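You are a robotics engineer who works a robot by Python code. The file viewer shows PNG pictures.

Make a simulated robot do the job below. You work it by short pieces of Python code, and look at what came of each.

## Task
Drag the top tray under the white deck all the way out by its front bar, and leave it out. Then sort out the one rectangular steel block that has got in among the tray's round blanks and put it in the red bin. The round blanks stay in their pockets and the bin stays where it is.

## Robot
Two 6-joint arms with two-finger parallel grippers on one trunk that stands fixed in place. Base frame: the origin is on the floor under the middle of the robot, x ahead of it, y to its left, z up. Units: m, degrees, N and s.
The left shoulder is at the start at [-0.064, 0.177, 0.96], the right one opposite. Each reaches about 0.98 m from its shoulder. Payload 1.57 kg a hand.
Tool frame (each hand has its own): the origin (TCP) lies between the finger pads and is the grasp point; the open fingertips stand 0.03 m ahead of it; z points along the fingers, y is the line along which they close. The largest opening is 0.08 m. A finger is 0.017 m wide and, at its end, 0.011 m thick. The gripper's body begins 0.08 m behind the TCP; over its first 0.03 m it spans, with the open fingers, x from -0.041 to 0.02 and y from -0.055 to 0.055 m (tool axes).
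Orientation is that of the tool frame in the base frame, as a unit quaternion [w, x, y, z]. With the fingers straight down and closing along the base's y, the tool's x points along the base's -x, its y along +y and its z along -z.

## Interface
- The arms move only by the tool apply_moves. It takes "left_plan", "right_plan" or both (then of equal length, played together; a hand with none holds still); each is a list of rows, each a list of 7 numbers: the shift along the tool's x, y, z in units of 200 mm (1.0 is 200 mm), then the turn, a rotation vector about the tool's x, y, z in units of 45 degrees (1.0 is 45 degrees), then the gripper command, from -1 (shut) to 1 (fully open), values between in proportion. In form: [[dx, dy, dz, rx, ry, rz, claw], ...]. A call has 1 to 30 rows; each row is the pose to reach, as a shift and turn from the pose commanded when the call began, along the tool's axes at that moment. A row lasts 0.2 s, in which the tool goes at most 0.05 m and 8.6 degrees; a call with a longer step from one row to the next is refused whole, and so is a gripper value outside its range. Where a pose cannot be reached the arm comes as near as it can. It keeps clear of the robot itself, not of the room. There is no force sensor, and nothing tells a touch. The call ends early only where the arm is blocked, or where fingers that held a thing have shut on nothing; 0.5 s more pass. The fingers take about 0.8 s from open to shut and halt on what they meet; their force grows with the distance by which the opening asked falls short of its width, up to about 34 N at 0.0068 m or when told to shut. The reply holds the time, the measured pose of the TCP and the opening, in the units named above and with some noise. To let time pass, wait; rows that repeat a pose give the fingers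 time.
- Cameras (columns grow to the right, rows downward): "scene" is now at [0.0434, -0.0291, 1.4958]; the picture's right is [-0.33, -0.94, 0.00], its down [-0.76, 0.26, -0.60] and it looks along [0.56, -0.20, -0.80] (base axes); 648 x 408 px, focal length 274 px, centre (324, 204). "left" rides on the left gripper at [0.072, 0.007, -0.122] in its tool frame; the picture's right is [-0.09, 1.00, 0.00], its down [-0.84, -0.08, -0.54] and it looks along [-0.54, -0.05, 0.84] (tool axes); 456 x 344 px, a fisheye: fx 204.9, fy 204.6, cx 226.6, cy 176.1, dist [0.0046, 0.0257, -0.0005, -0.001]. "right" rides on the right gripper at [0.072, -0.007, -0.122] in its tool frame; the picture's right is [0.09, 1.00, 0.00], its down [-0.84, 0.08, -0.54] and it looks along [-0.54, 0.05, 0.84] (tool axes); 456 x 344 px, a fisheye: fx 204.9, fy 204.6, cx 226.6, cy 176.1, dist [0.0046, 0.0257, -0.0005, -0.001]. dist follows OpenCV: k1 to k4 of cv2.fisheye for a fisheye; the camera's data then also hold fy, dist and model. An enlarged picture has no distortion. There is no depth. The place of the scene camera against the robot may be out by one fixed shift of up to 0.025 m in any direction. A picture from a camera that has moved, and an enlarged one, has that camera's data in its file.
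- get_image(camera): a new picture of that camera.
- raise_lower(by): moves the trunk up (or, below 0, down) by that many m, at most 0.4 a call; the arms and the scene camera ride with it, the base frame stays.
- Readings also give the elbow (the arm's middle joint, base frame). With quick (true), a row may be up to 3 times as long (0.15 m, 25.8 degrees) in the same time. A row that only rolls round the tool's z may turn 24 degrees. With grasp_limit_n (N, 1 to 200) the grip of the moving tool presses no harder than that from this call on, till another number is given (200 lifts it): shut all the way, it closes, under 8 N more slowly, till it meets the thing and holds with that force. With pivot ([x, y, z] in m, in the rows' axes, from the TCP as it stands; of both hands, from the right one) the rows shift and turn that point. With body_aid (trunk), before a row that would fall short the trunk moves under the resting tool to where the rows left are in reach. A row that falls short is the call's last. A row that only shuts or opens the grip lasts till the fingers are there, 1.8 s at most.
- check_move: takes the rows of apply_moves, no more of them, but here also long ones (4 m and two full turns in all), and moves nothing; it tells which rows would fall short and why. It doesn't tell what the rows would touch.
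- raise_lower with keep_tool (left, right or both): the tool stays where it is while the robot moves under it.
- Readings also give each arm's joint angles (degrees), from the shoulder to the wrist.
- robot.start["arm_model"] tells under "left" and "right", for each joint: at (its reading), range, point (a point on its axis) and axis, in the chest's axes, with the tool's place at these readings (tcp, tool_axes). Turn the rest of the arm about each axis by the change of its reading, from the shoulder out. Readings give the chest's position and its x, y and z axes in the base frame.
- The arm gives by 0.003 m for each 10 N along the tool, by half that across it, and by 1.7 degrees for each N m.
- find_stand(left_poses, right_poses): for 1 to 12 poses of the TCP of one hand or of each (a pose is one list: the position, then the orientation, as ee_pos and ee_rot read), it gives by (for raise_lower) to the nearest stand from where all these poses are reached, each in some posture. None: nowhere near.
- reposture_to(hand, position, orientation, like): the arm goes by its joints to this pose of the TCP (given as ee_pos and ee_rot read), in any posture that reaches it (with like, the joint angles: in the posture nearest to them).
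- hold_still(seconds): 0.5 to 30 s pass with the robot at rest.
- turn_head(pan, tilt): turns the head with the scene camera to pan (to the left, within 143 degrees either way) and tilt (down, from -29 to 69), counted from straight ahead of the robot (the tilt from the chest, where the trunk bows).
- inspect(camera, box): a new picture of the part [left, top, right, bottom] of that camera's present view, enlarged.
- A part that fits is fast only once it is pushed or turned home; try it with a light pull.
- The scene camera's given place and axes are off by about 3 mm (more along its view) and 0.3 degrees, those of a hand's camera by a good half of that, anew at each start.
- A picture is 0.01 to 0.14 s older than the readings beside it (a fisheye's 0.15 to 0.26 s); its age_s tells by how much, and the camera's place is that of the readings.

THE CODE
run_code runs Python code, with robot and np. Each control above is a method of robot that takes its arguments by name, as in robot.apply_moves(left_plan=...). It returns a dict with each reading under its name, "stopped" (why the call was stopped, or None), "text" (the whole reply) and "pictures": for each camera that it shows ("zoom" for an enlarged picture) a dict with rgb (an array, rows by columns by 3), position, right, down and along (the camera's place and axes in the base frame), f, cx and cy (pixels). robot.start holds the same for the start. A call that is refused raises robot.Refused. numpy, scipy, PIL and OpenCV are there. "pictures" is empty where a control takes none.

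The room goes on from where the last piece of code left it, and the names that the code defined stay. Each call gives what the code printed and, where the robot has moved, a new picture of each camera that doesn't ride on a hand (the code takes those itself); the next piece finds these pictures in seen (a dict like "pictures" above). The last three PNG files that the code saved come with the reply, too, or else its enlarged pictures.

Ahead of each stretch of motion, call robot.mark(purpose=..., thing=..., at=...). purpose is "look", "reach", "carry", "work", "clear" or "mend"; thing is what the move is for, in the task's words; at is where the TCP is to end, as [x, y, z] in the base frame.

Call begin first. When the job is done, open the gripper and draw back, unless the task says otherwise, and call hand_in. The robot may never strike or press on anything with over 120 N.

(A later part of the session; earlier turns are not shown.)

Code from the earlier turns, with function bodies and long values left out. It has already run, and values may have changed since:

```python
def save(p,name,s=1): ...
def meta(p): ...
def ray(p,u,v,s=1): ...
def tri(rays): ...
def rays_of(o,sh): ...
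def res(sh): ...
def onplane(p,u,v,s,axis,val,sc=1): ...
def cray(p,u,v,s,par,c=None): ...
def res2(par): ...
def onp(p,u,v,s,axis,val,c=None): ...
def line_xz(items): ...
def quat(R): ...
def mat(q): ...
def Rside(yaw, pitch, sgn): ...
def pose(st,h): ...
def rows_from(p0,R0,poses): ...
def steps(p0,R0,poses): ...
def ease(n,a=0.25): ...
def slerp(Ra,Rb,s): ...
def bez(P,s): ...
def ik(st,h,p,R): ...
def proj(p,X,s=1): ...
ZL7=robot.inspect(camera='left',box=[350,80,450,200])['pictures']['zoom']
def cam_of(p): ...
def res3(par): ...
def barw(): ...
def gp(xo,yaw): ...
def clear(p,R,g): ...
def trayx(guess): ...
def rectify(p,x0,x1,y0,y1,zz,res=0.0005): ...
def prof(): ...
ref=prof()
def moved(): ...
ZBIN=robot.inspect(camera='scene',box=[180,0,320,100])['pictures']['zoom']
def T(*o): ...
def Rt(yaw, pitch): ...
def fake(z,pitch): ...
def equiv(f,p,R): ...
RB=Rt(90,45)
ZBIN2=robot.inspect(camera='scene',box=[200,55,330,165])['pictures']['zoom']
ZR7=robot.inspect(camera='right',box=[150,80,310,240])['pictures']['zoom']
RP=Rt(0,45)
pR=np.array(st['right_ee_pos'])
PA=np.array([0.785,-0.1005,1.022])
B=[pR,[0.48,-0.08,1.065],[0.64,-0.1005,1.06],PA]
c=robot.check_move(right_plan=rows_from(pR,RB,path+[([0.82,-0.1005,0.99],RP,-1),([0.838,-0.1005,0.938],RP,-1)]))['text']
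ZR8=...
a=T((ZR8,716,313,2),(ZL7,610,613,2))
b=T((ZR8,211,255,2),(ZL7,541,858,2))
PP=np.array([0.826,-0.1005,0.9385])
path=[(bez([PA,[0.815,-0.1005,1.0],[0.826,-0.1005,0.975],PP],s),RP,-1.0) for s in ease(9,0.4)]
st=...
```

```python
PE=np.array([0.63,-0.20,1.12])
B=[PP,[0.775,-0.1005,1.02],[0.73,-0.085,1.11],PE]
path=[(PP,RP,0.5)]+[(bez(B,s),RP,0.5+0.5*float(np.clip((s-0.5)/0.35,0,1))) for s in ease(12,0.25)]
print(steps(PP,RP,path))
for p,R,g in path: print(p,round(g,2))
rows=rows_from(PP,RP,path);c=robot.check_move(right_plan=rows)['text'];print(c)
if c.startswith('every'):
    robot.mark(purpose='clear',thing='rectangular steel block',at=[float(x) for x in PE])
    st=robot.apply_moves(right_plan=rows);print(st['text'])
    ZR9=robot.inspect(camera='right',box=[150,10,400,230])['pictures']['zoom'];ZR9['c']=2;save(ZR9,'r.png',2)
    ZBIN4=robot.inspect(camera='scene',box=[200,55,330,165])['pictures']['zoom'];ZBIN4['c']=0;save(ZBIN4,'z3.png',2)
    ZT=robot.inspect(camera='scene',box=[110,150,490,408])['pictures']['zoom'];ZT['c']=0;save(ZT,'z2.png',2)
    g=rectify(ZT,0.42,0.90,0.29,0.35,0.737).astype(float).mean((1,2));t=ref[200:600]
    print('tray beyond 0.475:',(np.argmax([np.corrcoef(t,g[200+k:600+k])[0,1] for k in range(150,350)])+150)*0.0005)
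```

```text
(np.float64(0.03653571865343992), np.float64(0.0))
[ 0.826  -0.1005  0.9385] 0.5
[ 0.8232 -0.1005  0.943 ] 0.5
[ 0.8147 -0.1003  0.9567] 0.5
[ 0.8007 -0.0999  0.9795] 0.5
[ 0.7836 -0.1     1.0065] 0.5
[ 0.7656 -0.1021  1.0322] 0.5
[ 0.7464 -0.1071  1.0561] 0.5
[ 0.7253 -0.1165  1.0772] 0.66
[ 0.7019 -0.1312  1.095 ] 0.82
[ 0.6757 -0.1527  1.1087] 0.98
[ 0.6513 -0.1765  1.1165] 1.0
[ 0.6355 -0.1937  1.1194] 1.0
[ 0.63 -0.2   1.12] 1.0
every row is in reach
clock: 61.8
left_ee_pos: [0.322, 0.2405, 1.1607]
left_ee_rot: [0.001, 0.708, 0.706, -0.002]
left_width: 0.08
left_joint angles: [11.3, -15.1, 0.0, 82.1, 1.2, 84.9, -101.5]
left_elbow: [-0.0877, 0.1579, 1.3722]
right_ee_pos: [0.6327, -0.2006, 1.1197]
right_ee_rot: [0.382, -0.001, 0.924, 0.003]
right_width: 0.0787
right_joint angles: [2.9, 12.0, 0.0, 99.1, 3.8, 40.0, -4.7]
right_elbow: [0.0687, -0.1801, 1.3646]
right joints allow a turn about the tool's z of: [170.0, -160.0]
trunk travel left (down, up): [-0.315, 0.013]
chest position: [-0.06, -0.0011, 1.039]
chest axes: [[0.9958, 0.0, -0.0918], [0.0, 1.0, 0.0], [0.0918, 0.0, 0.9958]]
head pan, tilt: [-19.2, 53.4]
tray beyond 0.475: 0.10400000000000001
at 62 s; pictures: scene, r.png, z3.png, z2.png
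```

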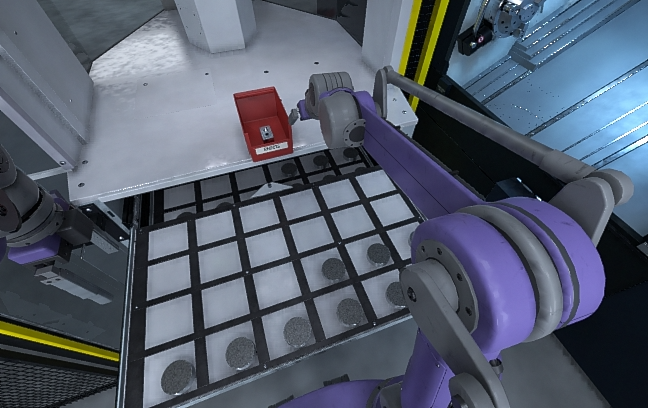

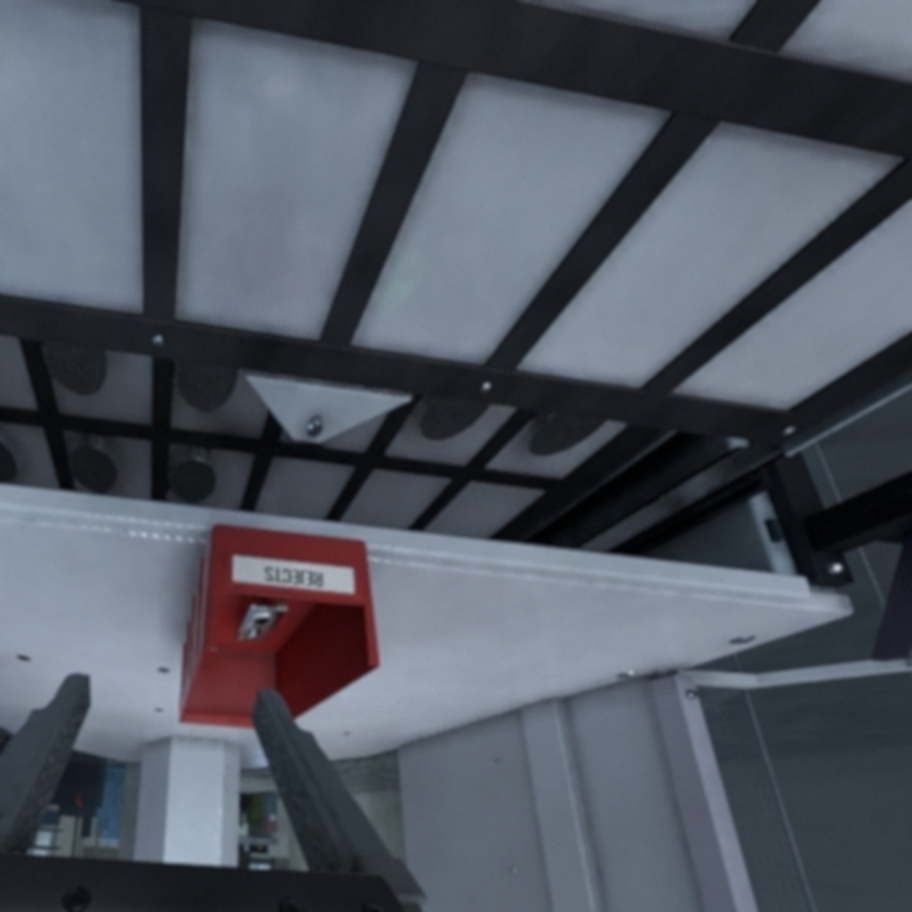

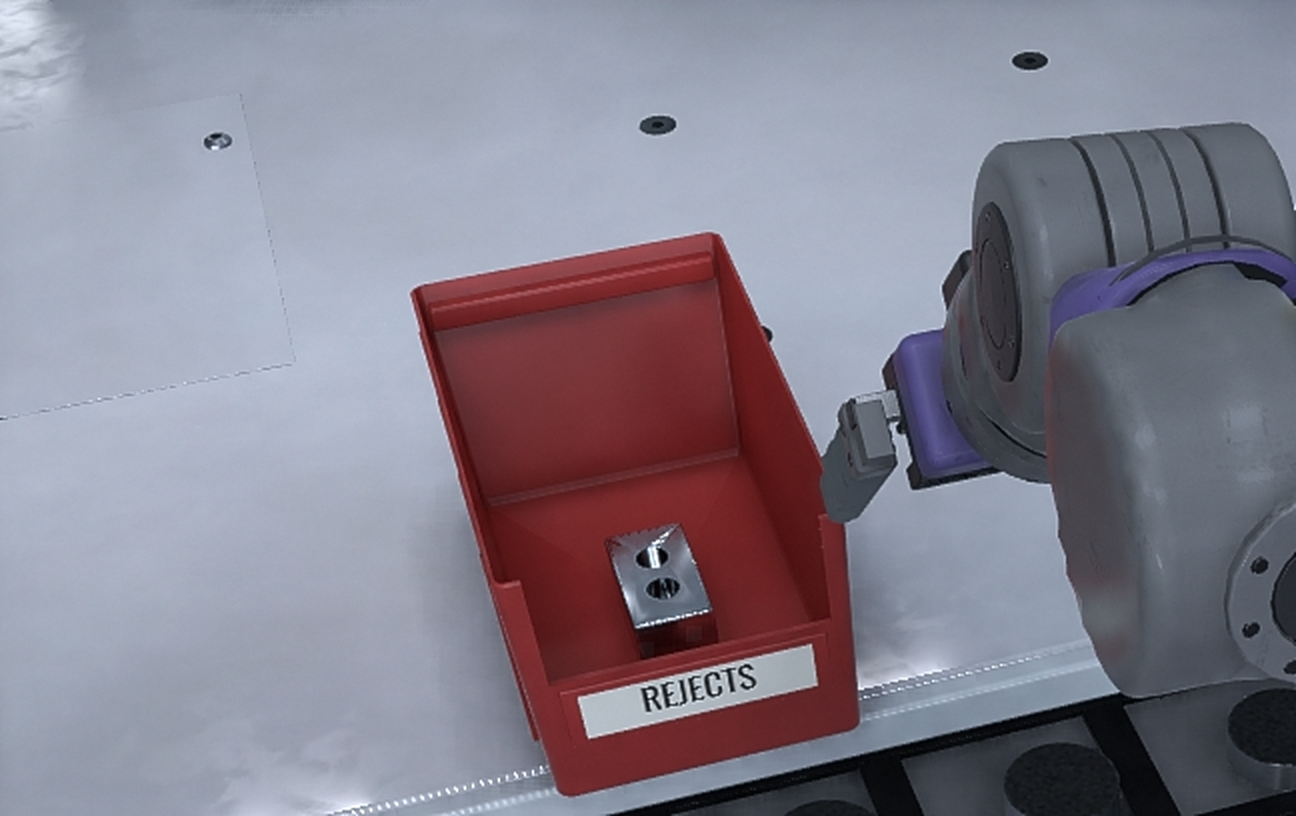

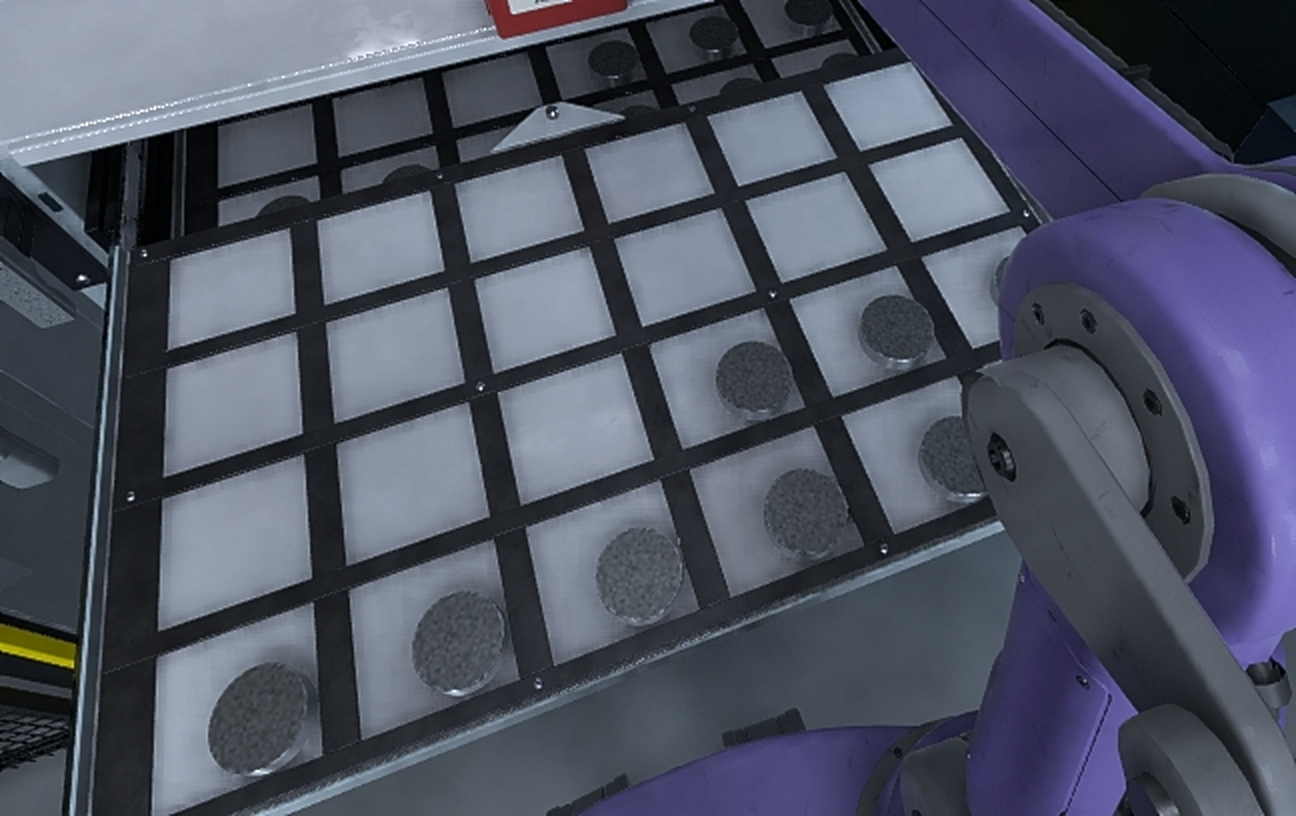

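Request:
hand_in()

```text
Handed in.
```

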